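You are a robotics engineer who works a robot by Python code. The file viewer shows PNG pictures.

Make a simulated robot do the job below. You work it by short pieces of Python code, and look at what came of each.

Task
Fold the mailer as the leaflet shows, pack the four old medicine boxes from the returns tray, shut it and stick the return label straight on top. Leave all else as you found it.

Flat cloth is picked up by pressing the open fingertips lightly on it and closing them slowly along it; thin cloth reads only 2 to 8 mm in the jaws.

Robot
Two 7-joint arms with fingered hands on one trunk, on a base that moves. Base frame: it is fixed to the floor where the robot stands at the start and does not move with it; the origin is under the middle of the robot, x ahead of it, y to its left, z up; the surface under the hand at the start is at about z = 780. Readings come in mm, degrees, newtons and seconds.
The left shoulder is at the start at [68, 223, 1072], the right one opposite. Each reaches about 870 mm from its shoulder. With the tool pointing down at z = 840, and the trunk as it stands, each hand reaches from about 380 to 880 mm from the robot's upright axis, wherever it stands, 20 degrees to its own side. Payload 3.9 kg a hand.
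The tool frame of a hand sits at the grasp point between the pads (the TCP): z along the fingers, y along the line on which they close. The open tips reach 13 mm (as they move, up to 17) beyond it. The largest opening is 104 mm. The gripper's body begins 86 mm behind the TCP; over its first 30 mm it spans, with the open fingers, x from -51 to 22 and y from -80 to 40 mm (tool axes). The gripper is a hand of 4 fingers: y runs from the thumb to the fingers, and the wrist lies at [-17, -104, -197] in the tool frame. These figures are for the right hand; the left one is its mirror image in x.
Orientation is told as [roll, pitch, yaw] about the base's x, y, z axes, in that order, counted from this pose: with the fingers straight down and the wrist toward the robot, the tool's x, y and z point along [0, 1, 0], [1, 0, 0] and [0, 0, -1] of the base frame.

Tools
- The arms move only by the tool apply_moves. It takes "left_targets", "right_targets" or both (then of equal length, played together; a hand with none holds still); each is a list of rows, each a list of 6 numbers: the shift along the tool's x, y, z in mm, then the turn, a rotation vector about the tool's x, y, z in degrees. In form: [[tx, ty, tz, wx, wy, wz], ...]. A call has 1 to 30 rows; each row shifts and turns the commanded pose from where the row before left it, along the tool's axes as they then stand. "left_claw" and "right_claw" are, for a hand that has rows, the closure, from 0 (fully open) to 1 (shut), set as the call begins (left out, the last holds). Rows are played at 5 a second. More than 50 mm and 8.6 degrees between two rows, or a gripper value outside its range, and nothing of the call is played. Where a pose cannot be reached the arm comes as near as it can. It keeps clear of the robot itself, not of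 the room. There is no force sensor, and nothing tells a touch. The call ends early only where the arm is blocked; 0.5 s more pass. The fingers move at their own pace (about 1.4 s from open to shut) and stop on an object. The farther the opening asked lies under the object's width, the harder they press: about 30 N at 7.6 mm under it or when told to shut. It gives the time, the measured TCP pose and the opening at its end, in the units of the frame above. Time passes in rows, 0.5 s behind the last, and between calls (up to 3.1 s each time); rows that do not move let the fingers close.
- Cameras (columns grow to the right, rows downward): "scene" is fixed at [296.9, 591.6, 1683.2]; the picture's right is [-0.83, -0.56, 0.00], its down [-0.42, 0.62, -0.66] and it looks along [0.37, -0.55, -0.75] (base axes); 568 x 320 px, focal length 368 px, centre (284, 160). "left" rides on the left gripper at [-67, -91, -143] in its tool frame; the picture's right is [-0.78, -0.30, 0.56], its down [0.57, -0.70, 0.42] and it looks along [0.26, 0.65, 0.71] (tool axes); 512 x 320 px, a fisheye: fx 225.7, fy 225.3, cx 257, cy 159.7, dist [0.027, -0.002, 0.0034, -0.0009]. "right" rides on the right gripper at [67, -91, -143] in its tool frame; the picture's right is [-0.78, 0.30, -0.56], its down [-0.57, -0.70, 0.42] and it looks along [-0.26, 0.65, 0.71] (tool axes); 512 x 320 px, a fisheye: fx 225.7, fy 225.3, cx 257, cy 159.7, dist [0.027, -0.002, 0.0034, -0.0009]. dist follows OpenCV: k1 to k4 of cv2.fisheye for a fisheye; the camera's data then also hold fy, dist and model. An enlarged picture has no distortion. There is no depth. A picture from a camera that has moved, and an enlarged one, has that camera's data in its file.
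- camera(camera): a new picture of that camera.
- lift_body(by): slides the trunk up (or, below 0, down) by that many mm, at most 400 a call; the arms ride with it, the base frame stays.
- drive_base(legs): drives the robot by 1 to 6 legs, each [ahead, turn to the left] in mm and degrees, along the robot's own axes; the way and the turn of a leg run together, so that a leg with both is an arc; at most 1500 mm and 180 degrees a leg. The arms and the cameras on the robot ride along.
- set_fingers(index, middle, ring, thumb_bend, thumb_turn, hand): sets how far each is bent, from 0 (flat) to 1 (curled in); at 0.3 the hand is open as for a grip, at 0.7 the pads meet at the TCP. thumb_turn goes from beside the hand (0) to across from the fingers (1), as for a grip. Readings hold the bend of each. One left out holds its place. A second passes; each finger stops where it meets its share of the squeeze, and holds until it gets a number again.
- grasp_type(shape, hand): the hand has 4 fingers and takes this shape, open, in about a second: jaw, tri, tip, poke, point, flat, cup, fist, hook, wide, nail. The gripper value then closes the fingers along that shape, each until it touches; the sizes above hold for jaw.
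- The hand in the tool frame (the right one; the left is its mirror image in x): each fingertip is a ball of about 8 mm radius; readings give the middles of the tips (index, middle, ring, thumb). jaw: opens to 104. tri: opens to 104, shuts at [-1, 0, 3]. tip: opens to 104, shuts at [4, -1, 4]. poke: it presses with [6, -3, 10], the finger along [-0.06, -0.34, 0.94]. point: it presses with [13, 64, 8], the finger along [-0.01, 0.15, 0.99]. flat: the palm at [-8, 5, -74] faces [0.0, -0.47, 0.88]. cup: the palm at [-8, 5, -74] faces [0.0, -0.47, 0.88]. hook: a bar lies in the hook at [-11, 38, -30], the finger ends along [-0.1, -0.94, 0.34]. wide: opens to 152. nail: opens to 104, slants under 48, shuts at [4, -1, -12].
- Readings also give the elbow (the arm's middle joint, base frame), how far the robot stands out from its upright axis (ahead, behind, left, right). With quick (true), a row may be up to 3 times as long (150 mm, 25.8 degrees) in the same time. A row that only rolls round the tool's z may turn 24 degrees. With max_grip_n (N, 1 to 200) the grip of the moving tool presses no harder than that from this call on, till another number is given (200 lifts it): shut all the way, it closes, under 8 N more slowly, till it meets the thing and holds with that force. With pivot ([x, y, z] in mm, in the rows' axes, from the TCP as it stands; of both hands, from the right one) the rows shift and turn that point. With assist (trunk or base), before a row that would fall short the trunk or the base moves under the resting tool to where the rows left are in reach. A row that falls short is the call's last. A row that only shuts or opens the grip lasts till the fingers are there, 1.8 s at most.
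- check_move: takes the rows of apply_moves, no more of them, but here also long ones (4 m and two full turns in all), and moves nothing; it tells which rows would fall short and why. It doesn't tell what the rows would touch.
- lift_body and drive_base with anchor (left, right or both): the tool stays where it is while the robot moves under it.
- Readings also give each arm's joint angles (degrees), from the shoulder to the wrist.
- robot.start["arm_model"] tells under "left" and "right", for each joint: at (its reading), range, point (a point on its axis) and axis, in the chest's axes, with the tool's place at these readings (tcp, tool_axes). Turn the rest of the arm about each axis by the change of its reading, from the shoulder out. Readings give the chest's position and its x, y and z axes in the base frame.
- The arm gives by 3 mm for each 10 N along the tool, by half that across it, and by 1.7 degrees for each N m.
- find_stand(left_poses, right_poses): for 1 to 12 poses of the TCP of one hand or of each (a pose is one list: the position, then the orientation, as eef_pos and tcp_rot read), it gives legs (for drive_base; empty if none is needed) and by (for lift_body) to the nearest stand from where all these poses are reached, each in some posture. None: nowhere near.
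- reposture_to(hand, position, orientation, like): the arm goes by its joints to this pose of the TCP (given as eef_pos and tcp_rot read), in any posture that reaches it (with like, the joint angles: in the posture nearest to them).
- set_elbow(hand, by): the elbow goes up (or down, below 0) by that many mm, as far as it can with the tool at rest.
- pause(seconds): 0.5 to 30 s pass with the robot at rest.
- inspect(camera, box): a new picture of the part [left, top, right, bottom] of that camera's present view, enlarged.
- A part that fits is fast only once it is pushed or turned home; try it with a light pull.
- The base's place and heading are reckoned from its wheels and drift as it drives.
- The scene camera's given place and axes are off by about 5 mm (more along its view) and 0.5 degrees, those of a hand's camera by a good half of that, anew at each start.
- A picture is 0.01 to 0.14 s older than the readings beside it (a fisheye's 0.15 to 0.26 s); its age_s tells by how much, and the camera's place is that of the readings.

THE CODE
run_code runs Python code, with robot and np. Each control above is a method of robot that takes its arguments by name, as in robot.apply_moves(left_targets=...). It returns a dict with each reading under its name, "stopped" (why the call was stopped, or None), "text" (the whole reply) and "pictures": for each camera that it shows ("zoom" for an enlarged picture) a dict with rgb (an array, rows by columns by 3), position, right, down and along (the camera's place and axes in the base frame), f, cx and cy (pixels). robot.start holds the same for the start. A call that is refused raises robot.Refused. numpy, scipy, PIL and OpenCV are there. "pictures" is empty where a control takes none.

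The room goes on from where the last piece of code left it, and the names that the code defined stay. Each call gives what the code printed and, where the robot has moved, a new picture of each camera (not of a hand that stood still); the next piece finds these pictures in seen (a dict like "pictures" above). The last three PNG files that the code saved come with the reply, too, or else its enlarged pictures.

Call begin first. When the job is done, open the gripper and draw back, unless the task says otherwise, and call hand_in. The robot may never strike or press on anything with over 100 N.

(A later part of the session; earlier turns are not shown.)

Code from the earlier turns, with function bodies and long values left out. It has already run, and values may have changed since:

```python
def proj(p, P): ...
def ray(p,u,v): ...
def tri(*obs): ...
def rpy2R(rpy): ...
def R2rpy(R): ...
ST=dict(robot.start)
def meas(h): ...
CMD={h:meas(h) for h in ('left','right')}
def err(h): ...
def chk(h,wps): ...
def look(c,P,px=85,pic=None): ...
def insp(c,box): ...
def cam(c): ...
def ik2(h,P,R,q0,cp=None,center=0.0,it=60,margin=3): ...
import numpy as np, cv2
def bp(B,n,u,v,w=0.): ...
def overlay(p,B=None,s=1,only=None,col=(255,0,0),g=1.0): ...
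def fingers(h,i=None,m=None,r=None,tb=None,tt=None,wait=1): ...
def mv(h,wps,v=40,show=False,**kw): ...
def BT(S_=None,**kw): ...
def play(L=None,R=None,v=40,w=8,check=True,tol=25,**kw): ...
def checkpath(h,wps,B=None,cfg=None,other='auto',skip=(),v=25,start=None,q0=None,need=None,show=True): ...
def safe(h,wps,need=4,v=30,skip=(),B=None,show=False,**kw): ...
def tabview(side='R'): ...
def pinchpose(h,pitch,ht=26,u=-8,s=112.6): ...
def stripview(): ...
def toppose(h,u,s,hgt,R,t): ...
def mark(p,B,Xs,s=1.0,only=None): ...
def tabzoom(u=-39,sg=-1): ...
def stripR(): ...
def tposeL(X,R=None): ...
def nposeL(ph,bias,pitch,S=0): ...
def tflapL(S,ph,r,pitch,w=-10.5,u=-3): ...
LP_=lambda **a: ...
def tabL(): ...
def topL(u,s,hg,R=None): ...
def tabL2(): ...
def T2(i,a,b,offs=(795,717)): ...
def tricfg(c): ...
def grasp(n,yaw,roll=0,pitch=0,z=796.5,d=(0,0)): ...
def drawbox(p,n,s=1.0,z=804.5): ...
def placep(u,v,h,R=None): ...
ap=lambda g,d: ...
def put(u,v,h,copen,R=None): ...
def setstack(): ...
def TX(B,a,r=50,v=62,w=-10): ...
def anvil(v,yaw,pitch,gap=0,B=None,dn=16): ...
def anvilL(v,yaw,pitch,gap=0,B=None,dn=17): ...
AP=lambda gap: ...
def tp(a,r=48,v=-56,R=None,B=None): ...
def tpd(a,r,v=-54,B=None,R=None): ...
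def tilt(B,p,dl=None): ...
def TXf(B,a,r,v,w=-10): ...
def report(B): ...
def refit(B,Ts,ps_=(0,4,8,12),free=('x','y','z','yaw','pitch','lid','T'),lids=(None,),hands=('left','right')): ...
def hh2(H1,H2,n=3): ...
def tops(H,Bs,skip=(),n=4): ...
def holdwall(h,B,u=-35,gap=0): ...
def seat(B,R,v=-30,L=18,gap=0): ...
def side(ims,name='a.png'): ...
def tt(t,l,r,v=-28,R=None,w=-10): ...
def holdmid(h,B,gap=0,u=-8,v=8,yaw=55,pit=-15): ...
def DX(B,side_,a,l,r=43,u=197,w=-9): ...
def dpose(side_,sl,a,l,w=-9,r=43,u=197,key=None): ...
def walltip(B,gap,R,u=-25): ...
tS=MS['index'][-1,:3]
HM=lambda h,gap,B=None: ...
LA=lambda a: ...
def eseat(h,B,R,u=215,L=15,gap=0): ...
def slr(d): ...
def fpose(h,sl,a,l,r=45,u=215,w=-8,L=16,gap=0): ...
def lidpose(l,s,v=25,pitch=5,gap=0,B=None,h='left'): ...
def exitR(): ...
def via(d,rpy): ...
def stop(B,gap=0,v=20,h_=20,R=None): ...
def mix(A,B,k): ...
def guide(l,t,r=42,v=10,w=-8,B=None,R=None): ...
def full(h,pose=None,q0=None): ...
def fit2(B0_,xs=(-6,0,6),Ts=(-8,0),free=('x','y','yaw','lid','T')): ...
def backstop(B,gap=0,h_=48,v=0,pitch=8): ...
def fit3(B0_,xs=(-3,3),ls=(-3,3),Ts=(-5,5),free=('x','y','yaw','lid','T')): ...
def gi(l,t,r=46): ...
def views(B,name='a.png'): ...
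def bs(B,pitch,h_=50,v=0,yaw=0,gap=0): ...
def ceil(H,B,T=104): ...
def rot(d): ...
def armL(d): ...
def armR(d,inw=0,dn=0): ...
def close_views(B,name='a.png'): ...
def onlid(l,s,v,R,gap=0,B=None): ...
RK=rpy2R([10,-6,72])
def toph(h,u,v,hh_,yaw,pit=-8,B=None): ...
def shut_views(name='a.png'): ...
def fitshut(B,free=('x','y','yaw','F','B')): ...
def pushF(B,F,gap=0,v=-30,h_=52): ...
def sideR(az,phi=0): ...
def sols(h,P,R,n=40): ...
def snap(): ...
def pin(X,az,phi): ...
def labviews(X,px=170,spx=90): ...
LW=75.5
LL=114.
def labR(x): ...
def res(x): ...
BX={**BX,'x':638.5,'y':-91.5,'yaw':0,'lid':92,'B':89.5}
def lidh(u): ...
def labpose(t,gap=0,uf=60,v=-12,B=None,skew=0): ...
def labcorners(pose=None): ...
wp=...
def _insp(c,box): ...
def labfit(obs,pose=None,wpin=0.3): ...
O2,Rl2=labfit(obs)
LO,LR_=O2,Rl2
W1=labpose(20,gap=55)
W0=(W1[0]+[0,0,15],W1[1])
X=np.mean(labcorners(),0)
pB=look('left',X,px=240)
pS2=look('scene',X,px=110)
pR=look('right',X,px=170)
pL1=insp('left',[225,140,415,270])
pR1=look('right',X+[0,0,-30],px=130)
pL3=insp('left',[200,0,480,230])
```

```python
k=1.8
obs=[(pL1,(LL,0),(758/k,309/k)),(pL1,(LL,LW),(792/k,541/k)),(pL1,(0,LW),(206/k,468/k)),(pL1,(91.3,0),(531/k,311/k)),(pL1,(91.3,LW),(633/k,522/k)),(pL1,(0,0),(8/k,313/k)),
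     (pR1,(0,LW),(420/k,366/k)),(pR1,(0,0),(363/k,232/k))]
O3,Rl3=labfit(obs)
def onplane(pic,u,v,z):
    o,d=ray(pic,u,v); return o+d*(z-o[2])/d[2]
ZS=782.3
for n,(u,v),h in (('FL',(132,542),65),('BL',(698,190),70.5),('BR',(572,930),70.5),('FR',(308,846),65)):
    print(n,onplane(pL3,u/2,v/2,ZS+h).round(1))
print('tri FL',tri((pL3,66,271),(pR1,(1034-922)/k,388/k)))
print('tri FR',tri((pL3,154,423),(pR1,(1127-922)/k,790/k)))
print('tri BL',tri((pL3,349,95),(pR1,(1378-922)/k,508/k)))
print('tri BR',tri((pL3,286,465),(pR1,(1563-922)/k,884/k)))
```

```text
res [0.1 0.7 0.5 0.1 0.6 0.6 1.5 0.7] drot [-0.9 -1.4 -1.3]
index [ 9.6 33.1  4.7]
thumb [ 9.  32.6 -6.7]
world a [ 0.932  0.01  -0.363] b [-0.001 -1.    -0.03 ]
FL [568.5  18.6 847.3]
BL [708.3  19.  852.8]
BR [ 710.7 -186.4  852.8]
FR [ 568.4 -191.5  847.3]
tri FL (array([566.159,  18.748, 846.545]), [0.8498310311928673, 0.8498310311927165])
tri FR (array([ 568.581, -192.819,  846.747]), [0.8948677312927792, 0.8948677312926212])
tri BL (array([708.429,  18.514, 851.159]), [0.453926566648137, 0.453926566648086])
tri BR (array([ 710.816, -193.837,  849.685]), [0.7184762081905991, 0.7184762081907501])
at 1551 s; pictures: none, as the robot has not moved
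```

```python
LO,LR_=O3,Rl3
BX.update(x=638.5,y=-87.0,yaw=0.5)
for t in (10,12,14,16):
  for v in (0,-8):
    W=labpose(t,gap=0,v=v)
    print(t,v,np.round(W[0]),np.round(R2rpy(W[1])),tops(full('left',W),[BT()]), ik2('left',*W,np.array(ST['left_joint angles'],float),center=0.0,it=60)[3].round())
RK=rpy2R([10,-6,72]) if 'RK' not in globals() else RK
print(R2rpy(RK))
print(bp(BT(BX),'base',50,0,lidh(50)), onlid(92,-20,0,RK)[0]+RK@tS, onlid(92,-120,0,RK)[0]+RK@tS)
print(tS, ST['right_fingertips'])
```

```text
10 0 [592. -80. 874.] [ 78.  43. 169.] [(-0.5, ('index', 'lid')), (6.9, ('middle', 'F')), (7.6, ('index', 'DL')), (8.2, ('index', 'IL'))] 5.0
10 -8 [592. -88. 874.] [ 78.  43. 169.] [(-0.5, ('index', 'lid')), (6.9, ('middle', 'F')), (8.2, ('index', 'T')), (9.1, ('palm', 'lid'))] 5.0
12 0 [593. -80. 878.] [ 79.  41. 169.] [(3.5, ('index', 'lid')), (10.5, ('index', 'IL')), (10.7, ('index', 'DL')), (10.7, ('index', 'RL'))] 5.0
12 -8 [593. -88. 878.] [ 79.  41. 169.] [(3.5, ('index', 'lid')), (11.0, ('index', 'T')), (11.5, ('middle', 'F')), (12.9, ('palm', 'lid'))] 5.0
14 0 [594. -80. 881.] [ 79.  39. 170.] [(7.4, ('index', 'lid')), (13.2, ('index', 'IL')), (13.2, ('index', 'RL')), (14.0, ('index', 'DL'))] 5.0
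14 -8 [594. -88. 881.] [ 79.  39. 170.] [(7.4, ('index', 'lid')), (14.2, ('index', 'T')), (15.9, ('index', 'F')), (16.2, ('middle', 'F'))] 5.0
16 0 [595. -80. 885.] [ 80.  37. 170.] [(11.4, ('index', 'lid')), (16.0, ('index', 'RL')), (16.2, ('index', 'IL')), (17.5, ('index', 'DL'))] 5.0
16 -8 [595. -88. 885.] [ 80.  37. 170.] [(11.4, ('index', 'lid')), (17.7, ('index', 'T')), (18.8, ('index', 'F')), (20.3, ('palm', 'lid'))] 5.0
[10. -6. 72.]
[688.498 -86.564 851.804] [733.121 -86.174 859.818] [833.083 -85.302 862.435]
[ 17.  95. -24.] [[16.9, 96.4, -23.7], [-11.3, -6.7, -56.4], [-30.2, -9.9, -61.0], [17.9, 30.4, -25.7]]
at 1551 s; pictures: none, as the robot has not moved
```

```python
TL=13; VL=-3
WL1=labpose(TL,gap=10,v=VL); WL0=labpose(TL,gap=0,v=VL)
def labpt(a,b,c=0,pose=None):
    P,R=pose or meas('left'); return P+R@(LO+LR_@[a,b,c])
print('label normal',WL0[1]@LR_[:,2])
XP=labpt(LL-11,LW/2,0,WL0); print('pin point',XP)
def stickat(X,R=RK,up=0): return np.array(X)+[0,0,8+up]-R@tS,R
H_l=full('left',WL0)
for R_ in (RK,rpy2R([10,-6,60]),rpy2R([10,-6,50]),rpy2R([10,-12,62])):
    W=stickat(XP,R_); H_r=full('right',W)
    print(np.round(R2rpy(R_)),W[0].round(),hh2(H_l,H_r),tops(H_r,[BT()]), ik2('right',*W,np.array(ST['right_joint angles'],float),center=0.0,it=60)[1:4:2])
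```

```text
label normal [-0.225 -0.002 -0.974]
pin point [687.806 -89.57  854.647]
[10. -6. 72.] [ 671. -181.  826.] [(64.6, 'thumb', 'index'), (78.3, 'thumb', 'thumb'), (81.7, 'index', 'index')] [(-4.8, ('thumb', 'lid')), (-4.0, ('middle', 'lid')), (-3.6, ('ring', 'lid')), (-2.6, ('ring', 'B'))] (np.float64(0.16373533308084215), np.float64(54.36525638588326))
[10. -6. 60.] [ 653. -175.  826.] [(61.9, 'thumb', 'index'), (66.3, 'thumb', 'thumb'), (72.3, 'index', 'thumb')] [(-4.4, ('thumb', 'lid')), (-3.6, ('middle', 'lid')), (-3.2, ('ring', 'lid')), (2.8, ('ring', 'DR'))] (np.float64(0.019116760937035317), np.float64(54.73933363844955))
[10. -6. 50.] [ 638. -168.  826.] [(56.0, 'thumb', 'thumb'), (58.1, 'thumb', 'index'), (60.5, 'index', 'thumb')] [(-4.0, ('thumb', 'lid')), (-3.3, ('middle', 'lid')), (-2.8, ('ring', 'lid')), (3.5, ('ring', 'RR'))] (np.float64(0.05642273330060475), np.float64(52.34452849028585))
[ 10. -12.  62.] [ 658. -173.  817.] [(62.8, 'thumb', 'index'), (70.5, 'thumb', 'thumb'), (75.1, 'index', 'thumb')] [(-10.5, ('thumb', 'lid')), (-10.0, ('middle', 'lid')), (-10.0, ('ring', 'lid')), (-6.2, ('ring', 'RR'))] (np.float64(0.02206805704989249), np.float64(58.26619533100646))
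at 1551 s; pictures: none, as the robot has not moved
```

```python
q0=np.array(ST['right_joint angles'],float)
for pit in (10,20,30):
  for yaw in (50,65,80):
    R_=rpy2R([10,pit,yaw]); W=stickat(XP,R_); H_r=full('right',W)
    q,e,_,mg=ik2('right',*W,q0,center=0.0,it=60)
    print(pit,yaw,W[0].round(),hh2(H_l,H_r,1),tops(H_r,[BT()],n=3),round(e,1),round(mg),q.round())
```

```text
10 50 [ 634. -173.  853.] [(50.8, 'thumb', 'thumb')] [(5.0, ('index', 'lid')), (15.1, ('middle', 'lid')), (16.7, ('ring', 'lid'))] 0.0 36 [  71.   64. -105.   80.  -47.   32.  136.]
10 65 [ 658. -184.  853.] [(62.7, 'thumb', 'index')] [(5.0, ('index', 'lid')), (14.6, ('middle', 'lid')), (16.1, ('ring', 'lid'))] 0.0 48 [ 68.  57. -99.  67. -44.  46. 117.]
10 80 [ 683. -188.  853.] [(64.4, 'thumb', 'index')] [(5.0, ('index', 'lid')), (14.1, ('middle', 'lid')), (16.3, ('middle', 'B'))] 0.1 48 [ 67.  48. -96.  50. -43.  61. 100.]
20 50 [ 634. -173.  870.] [(49.5, 'thumb', 'thumb')] [(5.0, ('index', 'lid')), (20.0, ('index', 'B')), (26.1, ('middle', 'lid'))] 0.0 23 [  76.   60. -105.   76.  -57.   44.  149.]
20 65 [ 658. -184.  870.] [(62.5, 'thumb', 'index')] [(5.0, ('index', 'lid')), (20.0, ('index', 'B')), (25.7, ('middle', 'lid'))] 0.0 43 [  74.   54. -101.   65.  -54.   53.  129.]
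20 80 [ 683. -189.  870.] [(63.4, 'thumb', 'index')] [(5.0, ('index', 'lid')), (20.0, ('index', 'B')), (25.2, ('middle', 'lid'))] 0.0 48 [ 73.  46. -99.  51. -52.  63. 110.]
30 50 [ 636. -171.  887.] [(50.1, 'thumb', 'thumb')] [(5.0, ('index', 'lid')), (20.0, ('index', 'B')), (36.5, ('middle', 'lid'))] 0.0 16 [  80.   54. -104.   70.  -62.   56.  156.]
30 65 [ 659. -181.  887.] [(62.4, 'thumb', 'index')] [(5.0, ('index', 'lid')), (20.0, ('index', 'B')), (36.0, ('middle', 'lid'))] 0.0 35 [  78.   49. -102.   61.  -61.   62.  137.]
30 80 [ 684. -186.  887.] [(62.6, 'thumb', 'index')] [(5.0, ('index', 'lid')), (20.0, ('index', 'B')), (35.6, ('middle', 'lid'))] 0.3 46 [  78.   43. -101.   50.  -60.   68.  120.]
at 1551 s; pictures: none, as the robot has not moved
```

```python
RP=rpy2R([10,20,72])
Wh=stickat(XP,RP,up=35); Wpre=(Wh[0]+[0,-70,45],RP)
checkpath('right',[Wpre,Wh],other=full('left',WL1))
r=safe('right',[Wpre],v=60)
r=safe('left',[WL1],v=25)
r=safe('right',[Wh],v=40)
print(ST['left_fingertips'],ST['right_fingertips'],ST['left_joint angles'],ST['right_joint angles'],err('left'),err('right'))
X=np.mean(labcorners(),0)
pL1=look('left',X,px=200); pR1=look('right',X,px=200)
side([overlay(pL1,None,1.8),overlay(pR1,None,1.8)],'a.png')
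print([np.round(np.array(proj(pL1,c))*1.8) for c in labcorners()],[np.round(np.array(proj(pR1,c))*1.8) for c in labcorners()])
```

```text
right path: ik 0.0 margin 43 j2 92 hh 59 | index/lid 40@10 index/B 46@10 middle/lid 60@10 ring/lid 63@10 middle/B 63@10 of 10
right path: ik 0.0 margin 43 j2 93 hh 81 | index/lid 85@11 index/B 89@11 index/RR 89@9 index/IR 90@9 index/DR 91@10 of 11
left path: ik 0.0 margin 6 j2 12 hh 84 | index/lid 15@4 index/T 21@4 index/RL 21@4 index/F 21@4 index/IL 21@4 of 4
right path: ik 0.0 margin 46 j2 61 hh 59 | index/lid 40@5 index/B 46@5 middle/lid 60@5 ring/lid 63@5 middle/B 63@5 of 5
[[-7.4, 3.4, 3.9], [11.2, -3.8, -55.0], [30.2, -4.6, -61.5], [-0.3, -5.2, 1.6]] [[16.9, 96.4, -23.7], [-11.3, -6.7, -56.4], [-30.2, -9.9, -61.0], [17.9, 30.4, -25.7]] [92.5, 16.1, -130.0, 56.4, -158.6, -66.8, 113.1] [74.3, 54.1, -95.6, 62.3, -55.8, 61.5, 123.0] (array([-2.422,  0.433, -1.897]), array([ 0.228, -0.197, -0.109])) (array([-0.969,  0.905, -0.555]), array([-0.009,  0.299,  0.197]))
[array([ 42., 293.]), array([700., 282.]), array([730., 489.]), array([211., 428.])] [array([324., 331.]), array([675., 493.]), array([651., 712.]), array([254., 588.])]
at 1556 s; pictures: scene, right, left, a.png
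```

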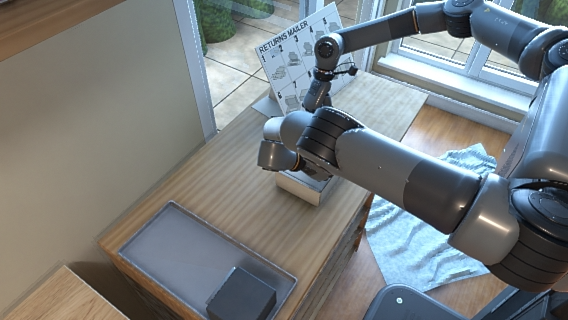

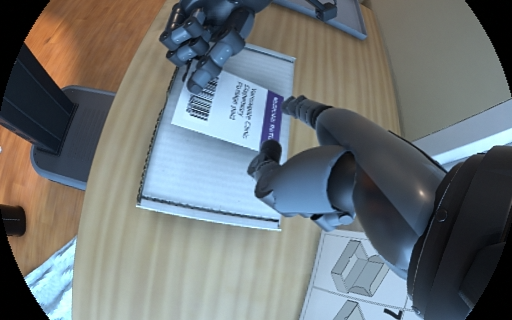

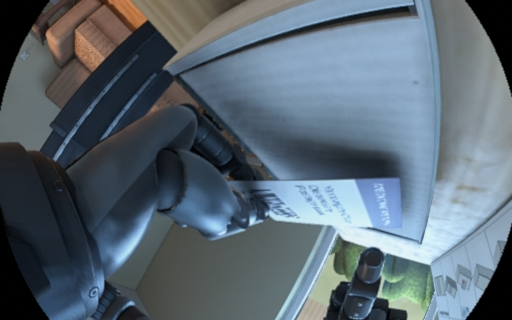

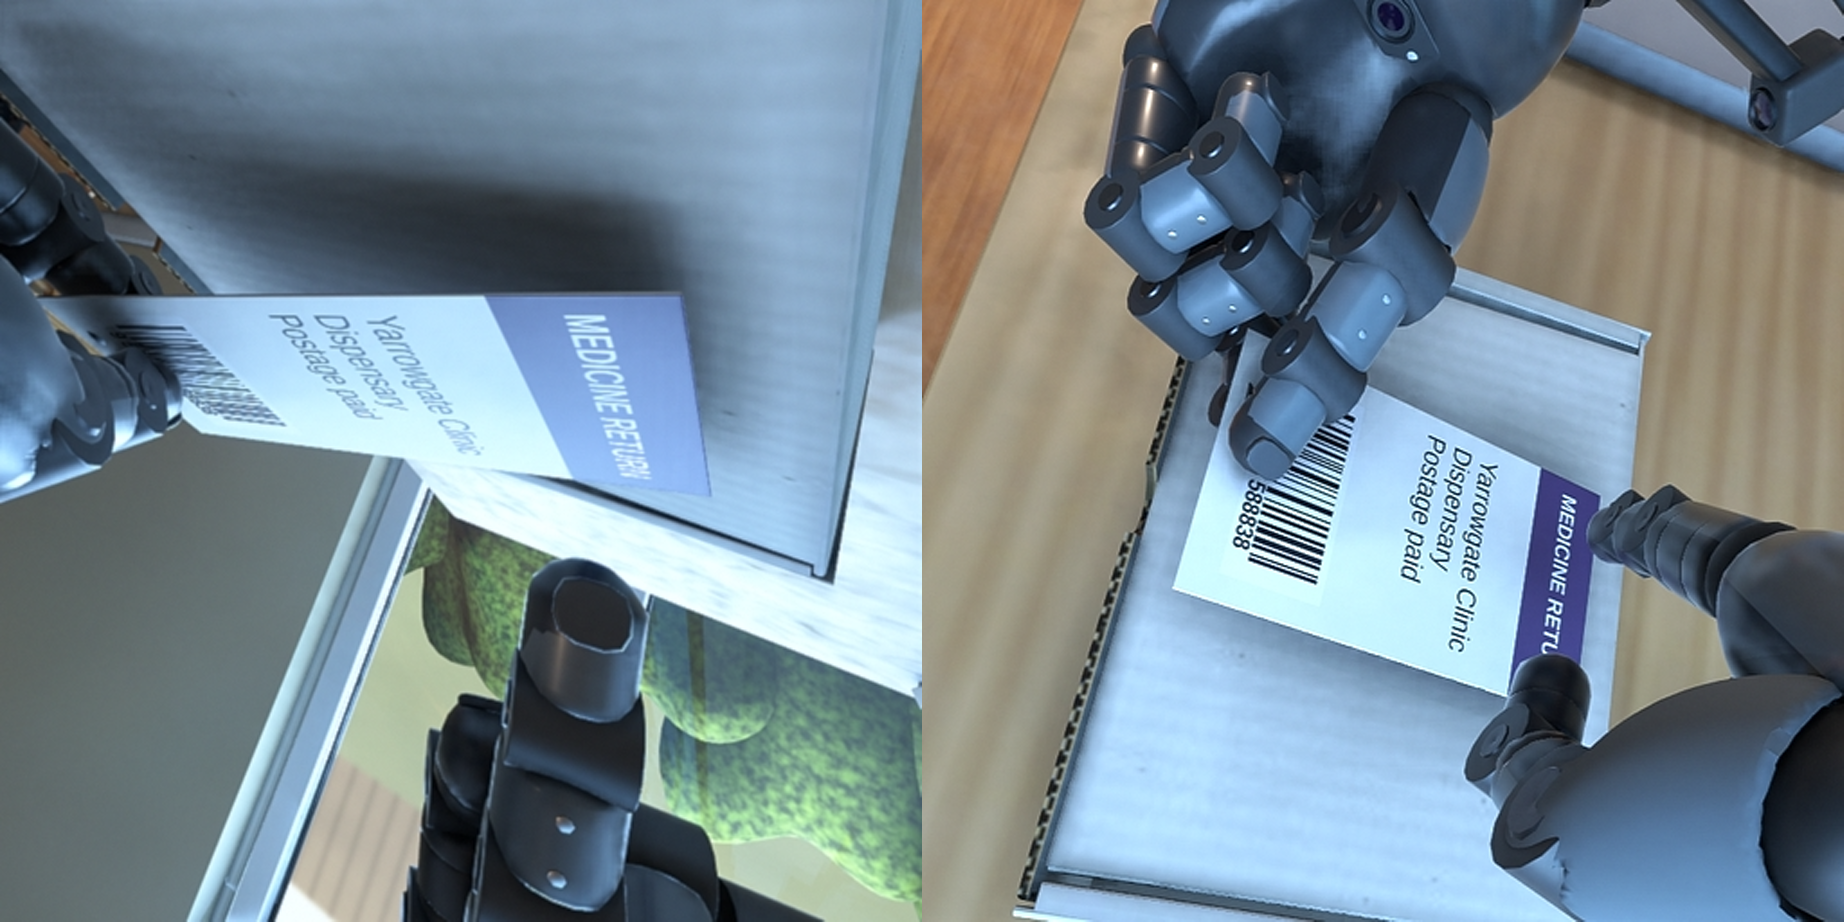

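```python
k=1.8
obs=[(pL1,(LL,0),(682/k,295/k)),(pL1,(LL,LW),(710/k,495/k)),(pL1,(0,LW),(202/k,433/k)),(pL1,(91.3,0),(484/k,297/k)),(pL1,(91.3,LW),(570/k,480/k)),(pL1,(0,0),(38/k,297/k)),
     (pR1,(0,LW),(251/k,589/k)),(pR1,(91.3,0),(619/k,467/k)),(pR1,(91.3,LW),(585/k,697/k)),(pR1,(LL,0),(679/k,494/k))]
O4,Rl4=labfit(obs)
pR2=insp('right',[120,30,320,240])
side([overlay(pR2,None,2.0)],'a.png')
```

```text
res [1.2 1.3 0.7 1.2 1.5 0.4 1.5 1.3 1.6 1.4] drot [-0.4  0.5  0.4]
index [11.  32.8  5.9]
thumb [10.4 32.2 -5.4]
world a [ 0.976 -0.005 -0.217] b [-0.005 -1.    -0.001]
at 1556 s; pictures: a.png
```

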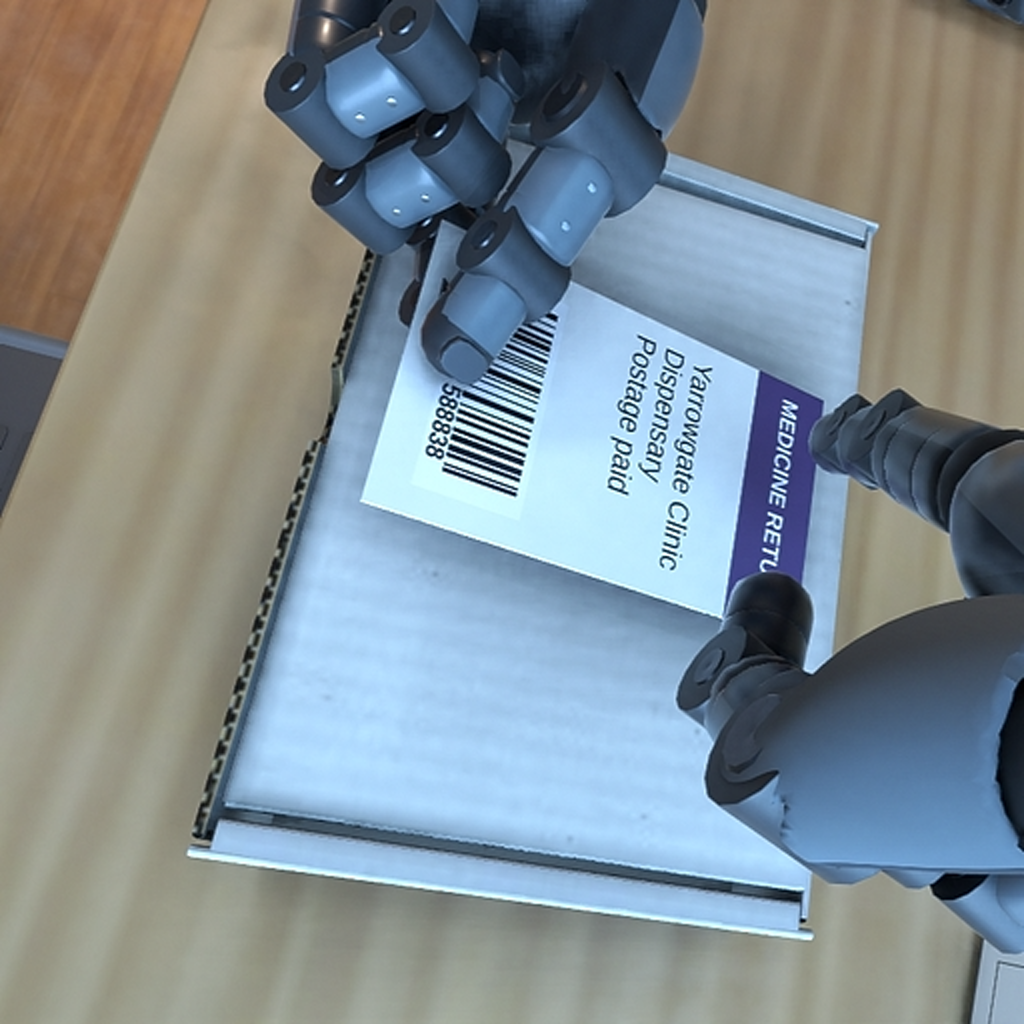

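```python
c={}
for n,(u,v),h in (('FR',(225,802),65),('BR',(803,891),69),('BL',(864,247),69),('Lm',(665,183),67),('Fm',(377,275),65)):
    c[n]=onplane(pR2,u/2,v/2,ZS+h); print(n,c[n].round(1))
ang=lambda d: np.degrees(np.arctan2(d[1],d[0]))
print('right edge',ang(c['BR']-c['FR']),'back',ang(c['BL']-c['BR'])-90,'front',ang(c['Fm']-c['FR'])-90,'left',ang(c['BL']-c['Lm']))
LO,LR_=O4,Rl4
print([p.round(1) for p in labcorners()])
print([np.round(np.array(proj(pR2,p))*2) for p in labcorners()])
```

```text
FR [ 566.9 -193.6  847.3]
BR [ 710.4 -193.7  851.3]
BL [708.7  17.2 851.3]
Lm [639.7  17.5 849.3]
Fm [565.5 -44.6 847.3]
right edge -0.01712291683233311 back 0.4536064139528406 front 0.5266373451857191 left -0.18177377432452965
[array([584. , -52.5, 887.4]), array([695.3, -53. , 862.6]), array([ 694.9, -128.5,  862.5]), array([ 583.6, -128. ,  887.3])]
[array([436., 218.]), array([819., 399.]), array([791., 637.]), array([355., 497.])]
at 1556 s; pictures: none, as the robot has not moved
```

```python
BX.update(x=638.2,y=-88.0,yaw=0.2)
Wt=labpose(14.5,gap=-1.5,v=0,uf=58)
print(Wt[0],CMD['left'][0],meas('left')[0],tops(full('left',Wt),[BT()]))
e=err('left')[0]
Wc=(Wt[0]-e,Wt[1])
mv('left',[(Wc[0]+[0,0,4],Wc[1])],v=15); print(meas('left')[0],[p.round(1) for p in labcorners()])
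mv('left',[Wc],v=10); print(meas('left')[0],[p.round(1) for p in labcorners()],ST['left_fingertips'])
X=np.mean(labcorners(),0)
pL1=look('left',X+[20,0,0],px=160); pR1=look('right',X,px=150)
side([overlay(pL1,None,1.8),overlay(pR1,None,1.8)],'a.png')
print([np.round(np.array(proj(pL1,c))*1.8) for c in labcorners()],[np.round(np.array(proj(pR1,c))*1.8) for c in labcorners()])
```

```text
[593.168 -80.373 879.038] [593.622 -82.933 889.397] [591.2 -82.5 887.5] [(5.5, ('index', 'lid')), (11.7, ('index', 'IL')), (11.7, ('index', 'RL')), (11.8, ('index', 'T'))]
[592.5 -80.4 884.3] [array([585.3, -50.4, 884.4]), array([695.8, -51. , 856.1]), array([ 695.3, -126.5,  856. ]), array([ 584.9, -125.9,  884.3])]
[594.1 -80.2 879.7] [array([586.9, -50.2, 879.8]), array([697.4, -50.8, 851.5]), array([ 696.9, -126.3,  851.4]), array([ 586.5, -125.7,  879.7])] [[-7.4, 3.4, 3.9], [11.2, -3.8, -55.0], [30.2, -4.6, -61.5], [-0.3, -5.2, 1.6]]
[array([-150.,  218.]), array([632., 227.]), array([665., 459.]), array([ 51., 375.])] [array([249., 223.]), array([737., 462.]), array([699., 770.]), array([146., 585.])]
at 1557 s; pictures: scene, left, a.png
```

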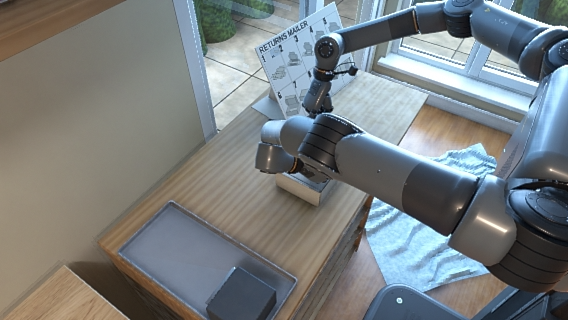

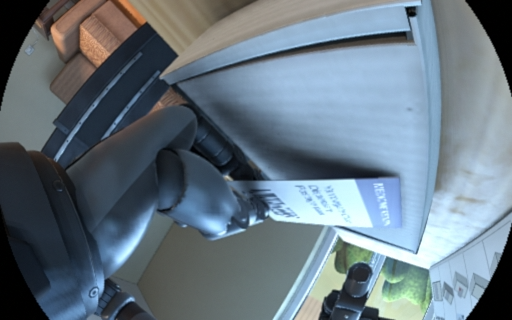

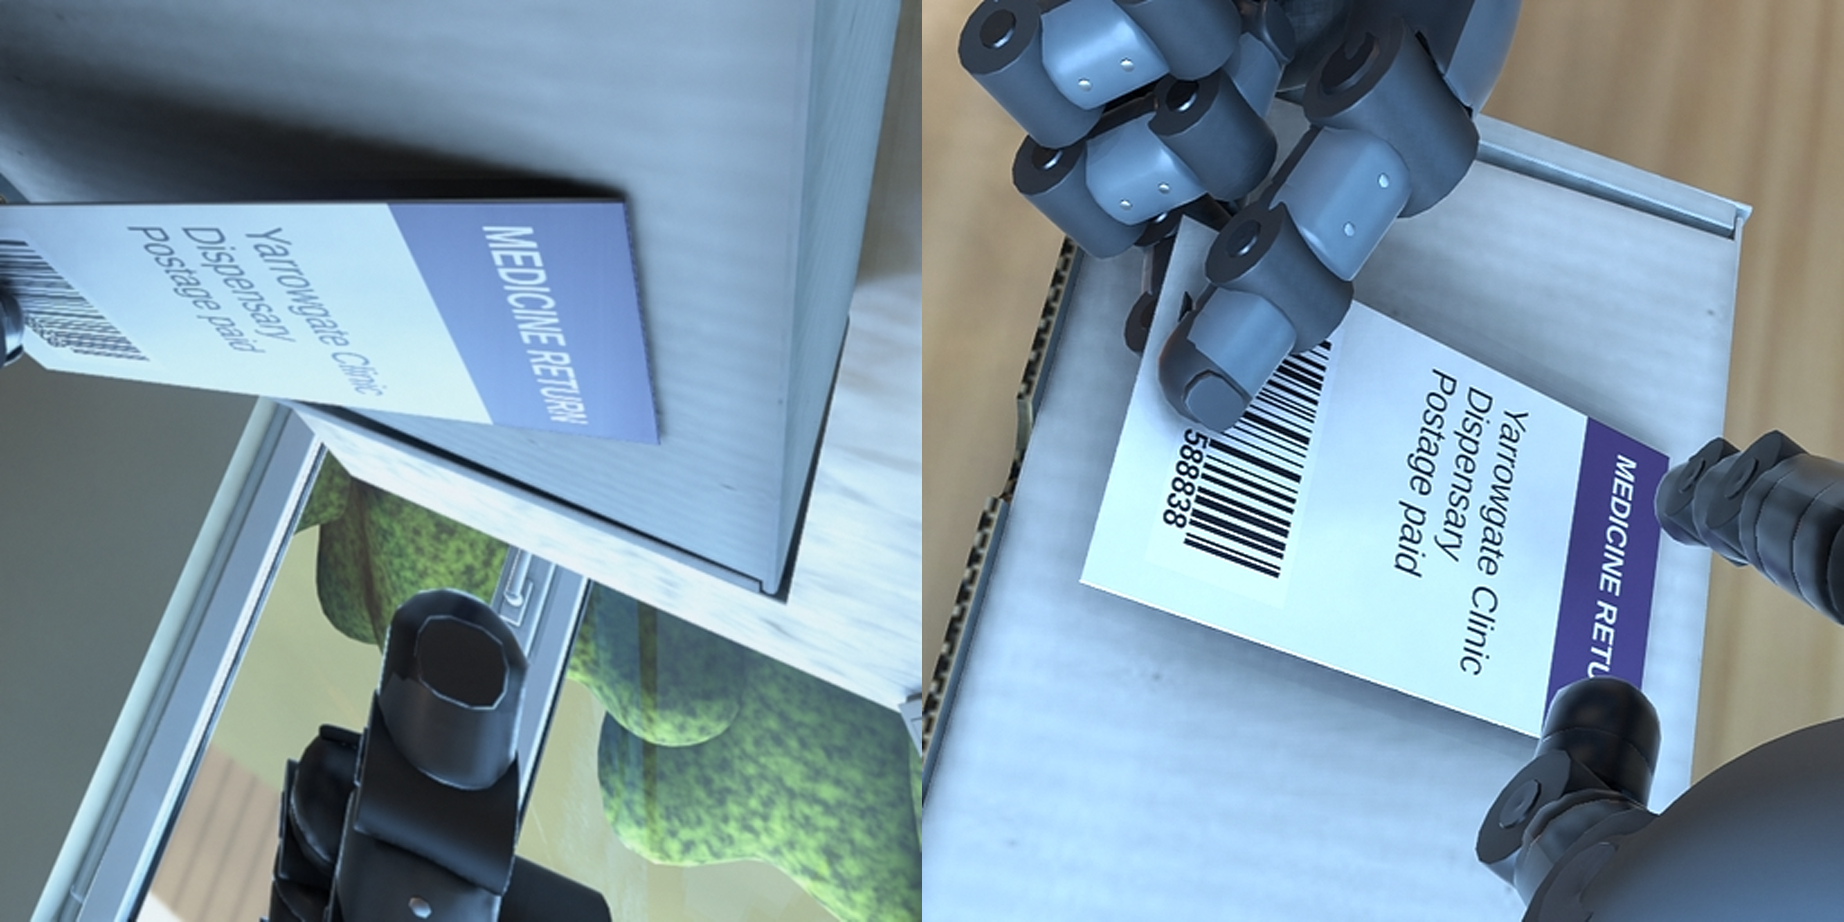

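```python
XP=labpt(LL-11,LW/2+1,0); print(XP)
def rtip():
    P,R=meas('right'); return P+R@np.array(ST['right_fingertips'][0])
er=err('right')[0]; print(er,rtip())
for up in (10,4,1,-1.5,-3.5):
    W=stickat(XP,RP,up=up); mv('right',[(W[0]-er,W[1])],v=25 if up>5 else 8)
    print(up,rtip().round(1),ST['right_fingertips'][0],err('right')[0].round(1),err('left')[0].round(1))
    if abs(ST['right_fingertips'][0][2]+23.7)>0.6: break
pL1=look('left',X+[20,0,0],px=160); pR1=look('right',X,px=150)
side([overlay(pL1,None,1.6),overlay(pR1,None,1.6)],'a.png')
```

```text
[686.456 -89.509 854.204]
[-0.869  0.705 -0.655] [686.972 -87.666 896.107]
10 [686.7 -88.3 871.4] [16.9, 96.4, -23.7] [-0.7  0.8 -0.6] [-1.5  0.5 -0.8]
4 [686.6 -88.5 865.6] [16.9, 96.4, -23.7] [-0.8  0.6 -0.4] [-1.4  0.4 -1.1]
1 [688.1 -89.3 861.3] [16.9, 96.4, -23.7] [ 0.7 -0.2 -1.7] [-1.4  0.4 -1.1]
-1.5 [686.3 -88.5 859.1] [16.9, 96.4, -23.7] [-1.1  0.6 -1.4] [-1.5  0.4 -1. ]
-3.5 [687.8 -89.3 860.4] [16.9, 96.4, -23.7] [ 0.4 -0.2  1.7] [-1.6  0.5 -0.9]
at 1560 s; pictures: scene, right, a.png
```

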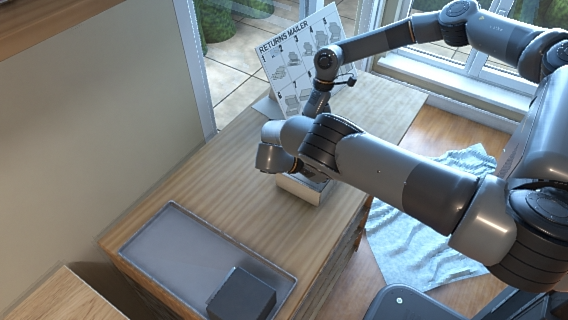

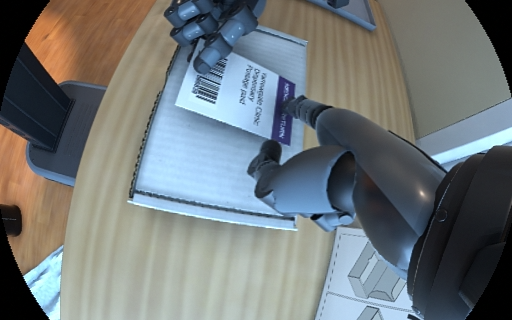

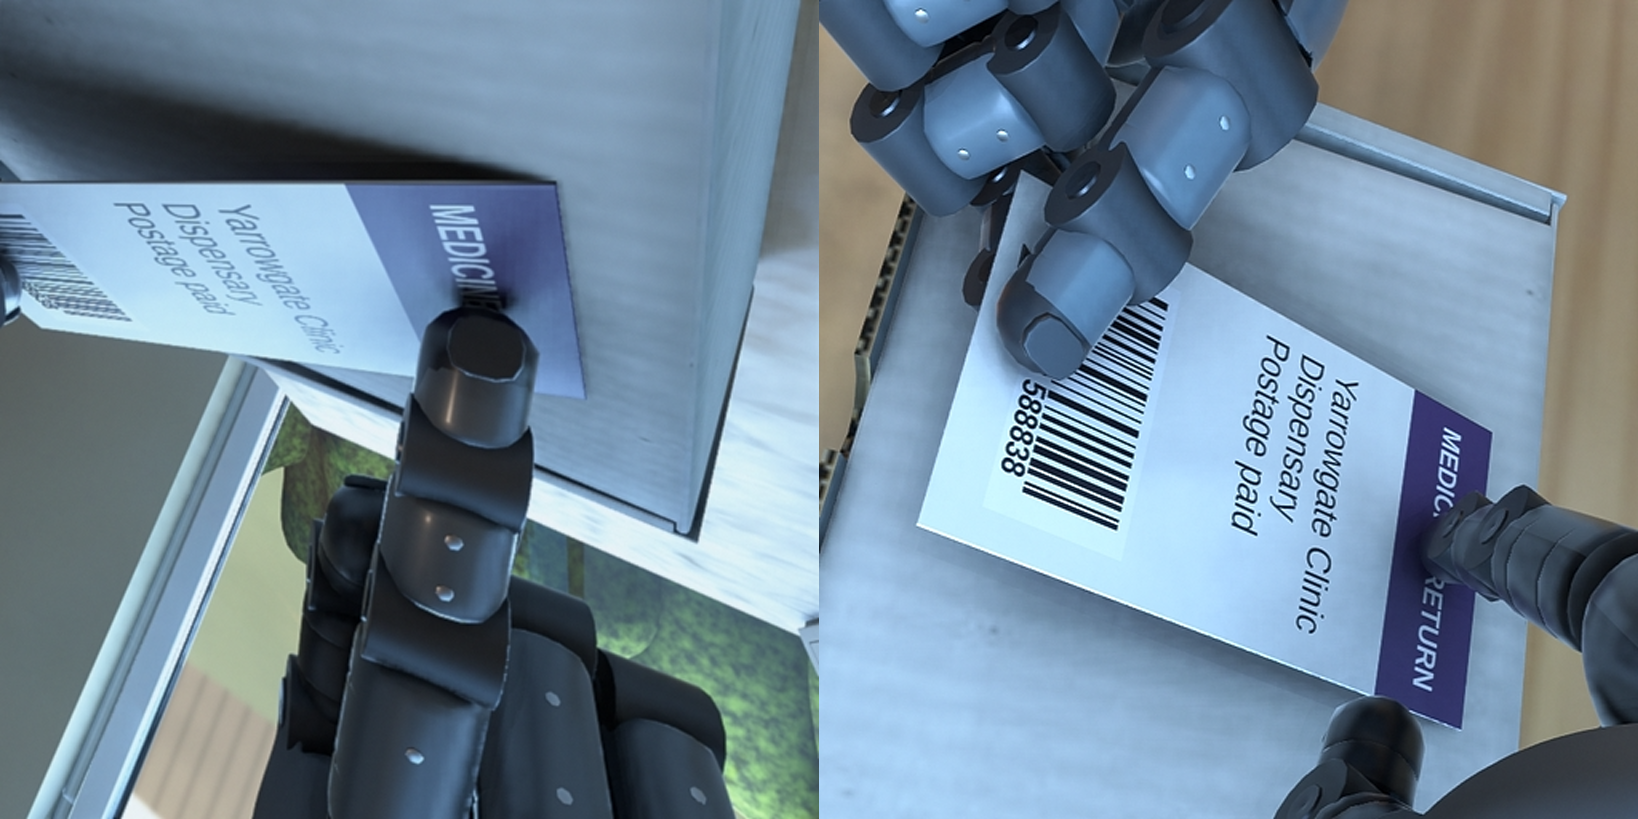

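```python
W=stickat(XP,RP,up=-5.5); mv('right',[(W[0]-er,W[1])],v=8)
print(rtip().round(1),ST['right_fingertips'][0],err('right'),err('left')[0].round(1))
pL1=look('left',XP,px=60); pR1=look('right',XP,px=70)
side([overlay(pL1,None,1.4),overlay(pR1,None,1.4)],'a.png')
```

```text
[687.1 -86.4 861.4] [17.5, 96.7, -27.4] (array([-0.987,  1.15 ,  0.833]), array([0.372, 0.176, 0.098])) [-1.7  0.3 -1. ]
at 1561 s; pictures: scene, a.png
```

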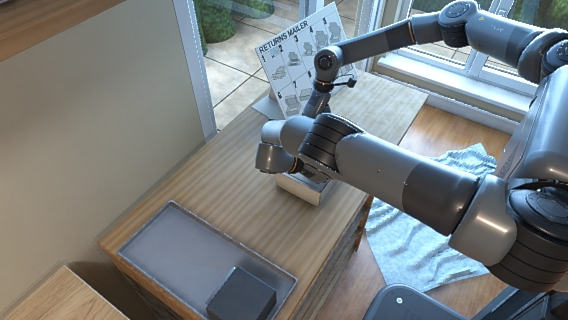

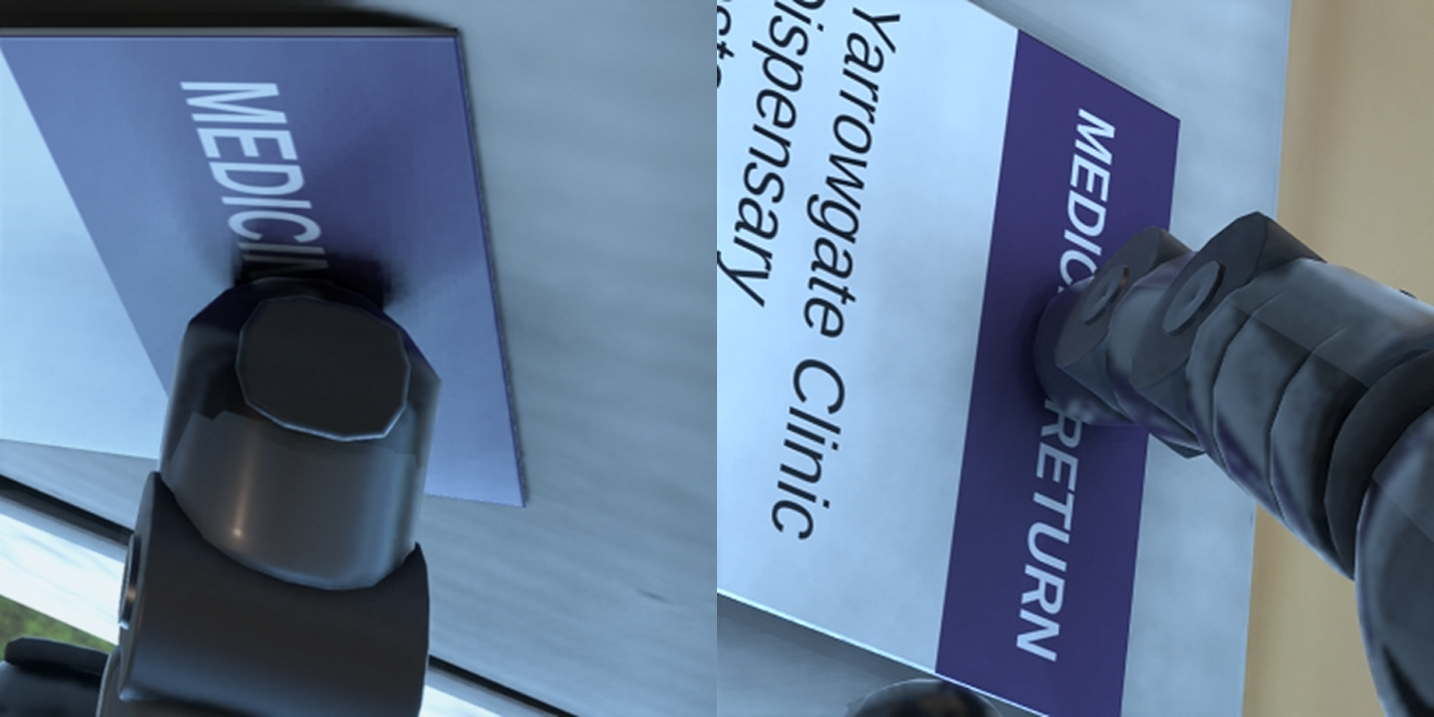

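```python
fingers('left',i=0.705,tb=0.58,wait=0)
print(ST['left_fingertips'],ST['left_bend'],ST['right_fingertips'][0])
P,R=CMD['left']
pR0=look('right',X,px=150)
mv('left',[(P+[-10,0,0],R)],v=10)
print(ST['left_fingertips'],ST['right_fingertips'][0],err('left')[0])
pR1=look('right',X,px=150)
side([overlay(pR0,None,1.6),overlay(pR1,None,1.6)],'a.png')
```

```text
[[-7.7, 11.9, 6.4], [11.2, -3.8, -55.0], [30.2, -4.6, -61.5], [3.4, -25.3, 2.4]] [0.63, 0.99, 1.0, 0.6, 1.0] [16.2, 102.1, -32.5]
[[-8.1, 13.0, 5.1], [11.2, -3.8, -55.0], [30.2, -4.6, -61.5], [3.4, -25.3, 2.4]] [15.9, 94.0, -22.8] [-2.79   1.306 -1.134]
at 1563 s; pictures: scene, left, a.png
```

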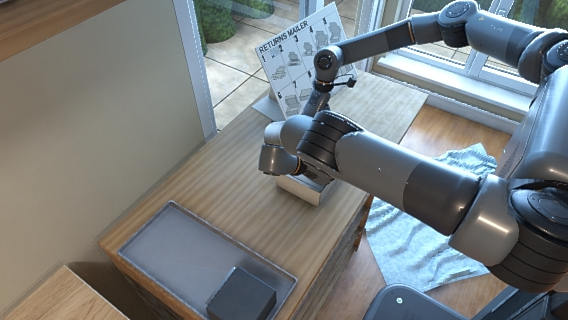

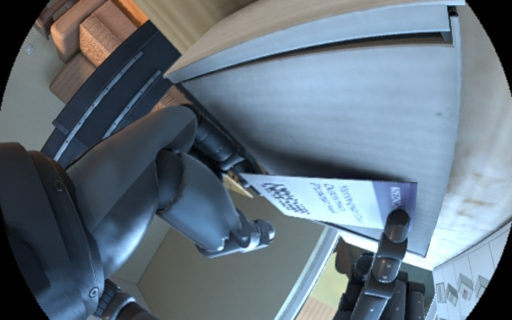

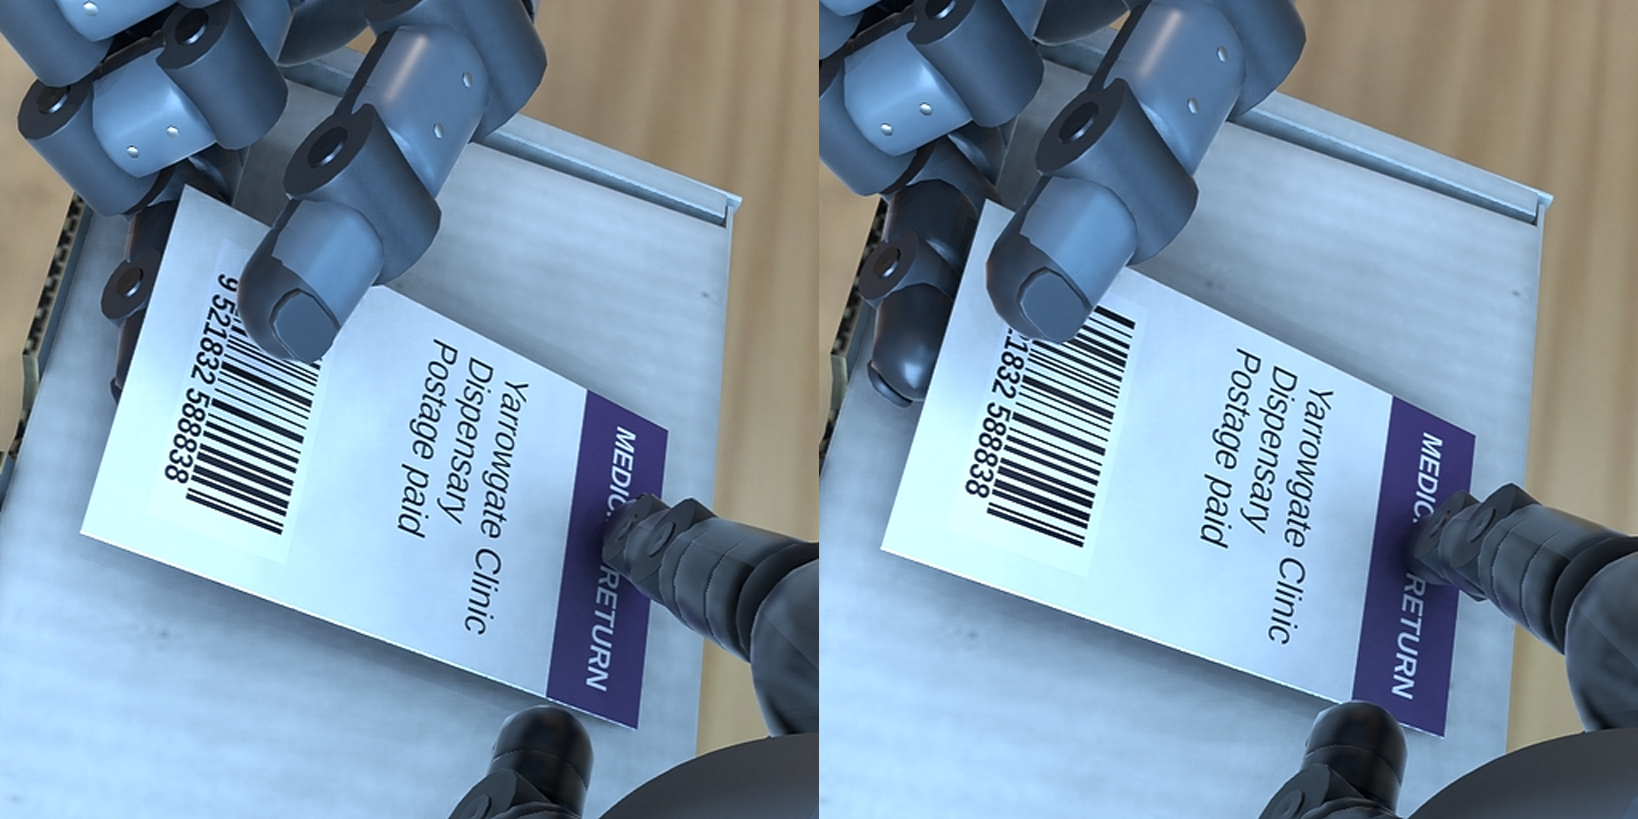

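```python
P,R=CMD['left']; Pr,Rr=CMD['right']
play(L=[(P+[-8,0,0],R)],R=[(Pr+[0,0,-1],Rr)],v=8,show=False)
print(ST['left_fingertips'],ST['right_fingertips'][0],err('left')[0],err('right')[0])
pR0=look('right',X,px=150)
play(L=[(P+[-20,0,1],R)],R=[(Pr+[0,0,-2],Rr)],v=10,show=False)
print(ST['left_fingertips'],ST['right_fingertips'][0],err('left')[0],err('right')[0])
pR1=look('right',X,px=150)
side([overlay(pR0,None,1.6),overlay(pR1,None,1.6)],'a.png')
```

```text
[[-8.0, 11.9, 4.7], [11.2, -3.8, -55.0], [30.2, -4.6, -61.5], [3.4, -25.3, 2.4]] [16.3, 95.9, -24.7] [-1.79   0.106 -0.534] [-0.787 -0.65   0.133]
[[-6.9, 8.8, 4.1], [11.2, -3.8, -55.0], [30.2, -4.6, -61.5], [3.4, -25.3, 2.4]] [16.5, 98.3, -28.9] [-1.59  -0.394 -0.734] [-0.387  0.85   0.033]
at 1564 s; pictures: scene, right, left, a.png
```

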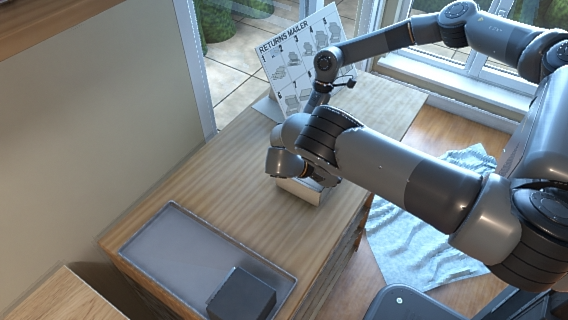

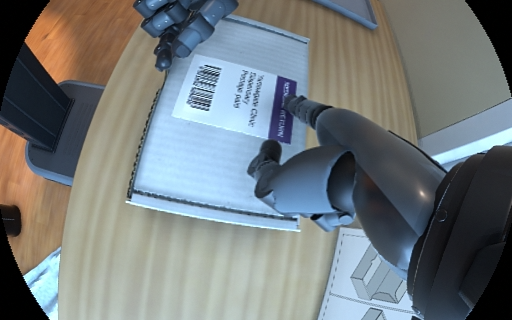

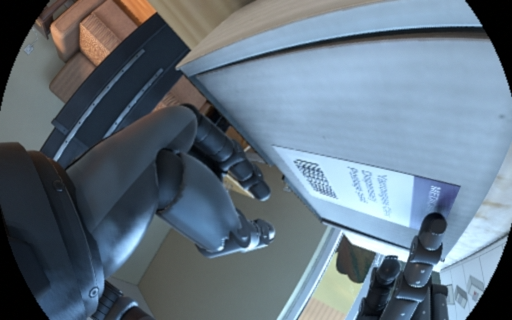

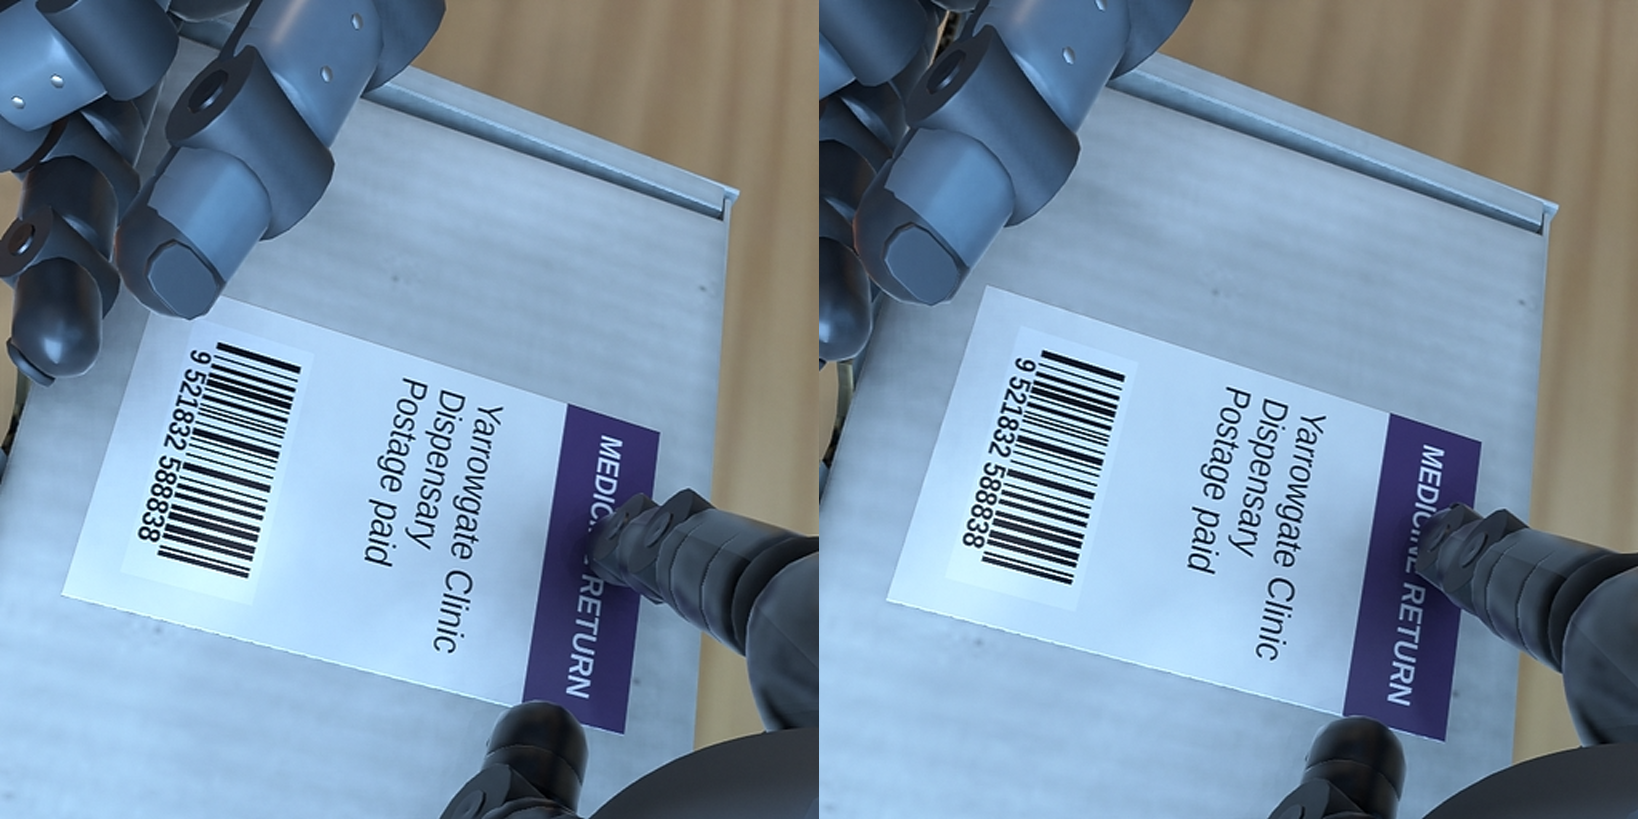

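```python
P,R=CMD['left']; Pr,Rr=CMD['right']
mv('left',[(P+[-8,0,15],R),(P+[0,30,70],R)],v=40)
mv('right',[(Pr+[0,0,15],Rr),(Pr+[25,-10,50],Rr)],v=30)
Xc=np.array([638,-88,850.])
pR2=look('right',Xc,px=210)
side([overlay(pR2,None,2.0)],'a.png')
print(ST['left_joint angles'])
```

```text
[103.5, 26.3, -133.0, 75.1, -154.7, -65.0, 111.1]
at 1567 s; pictures: scene, right, left, a.png
```

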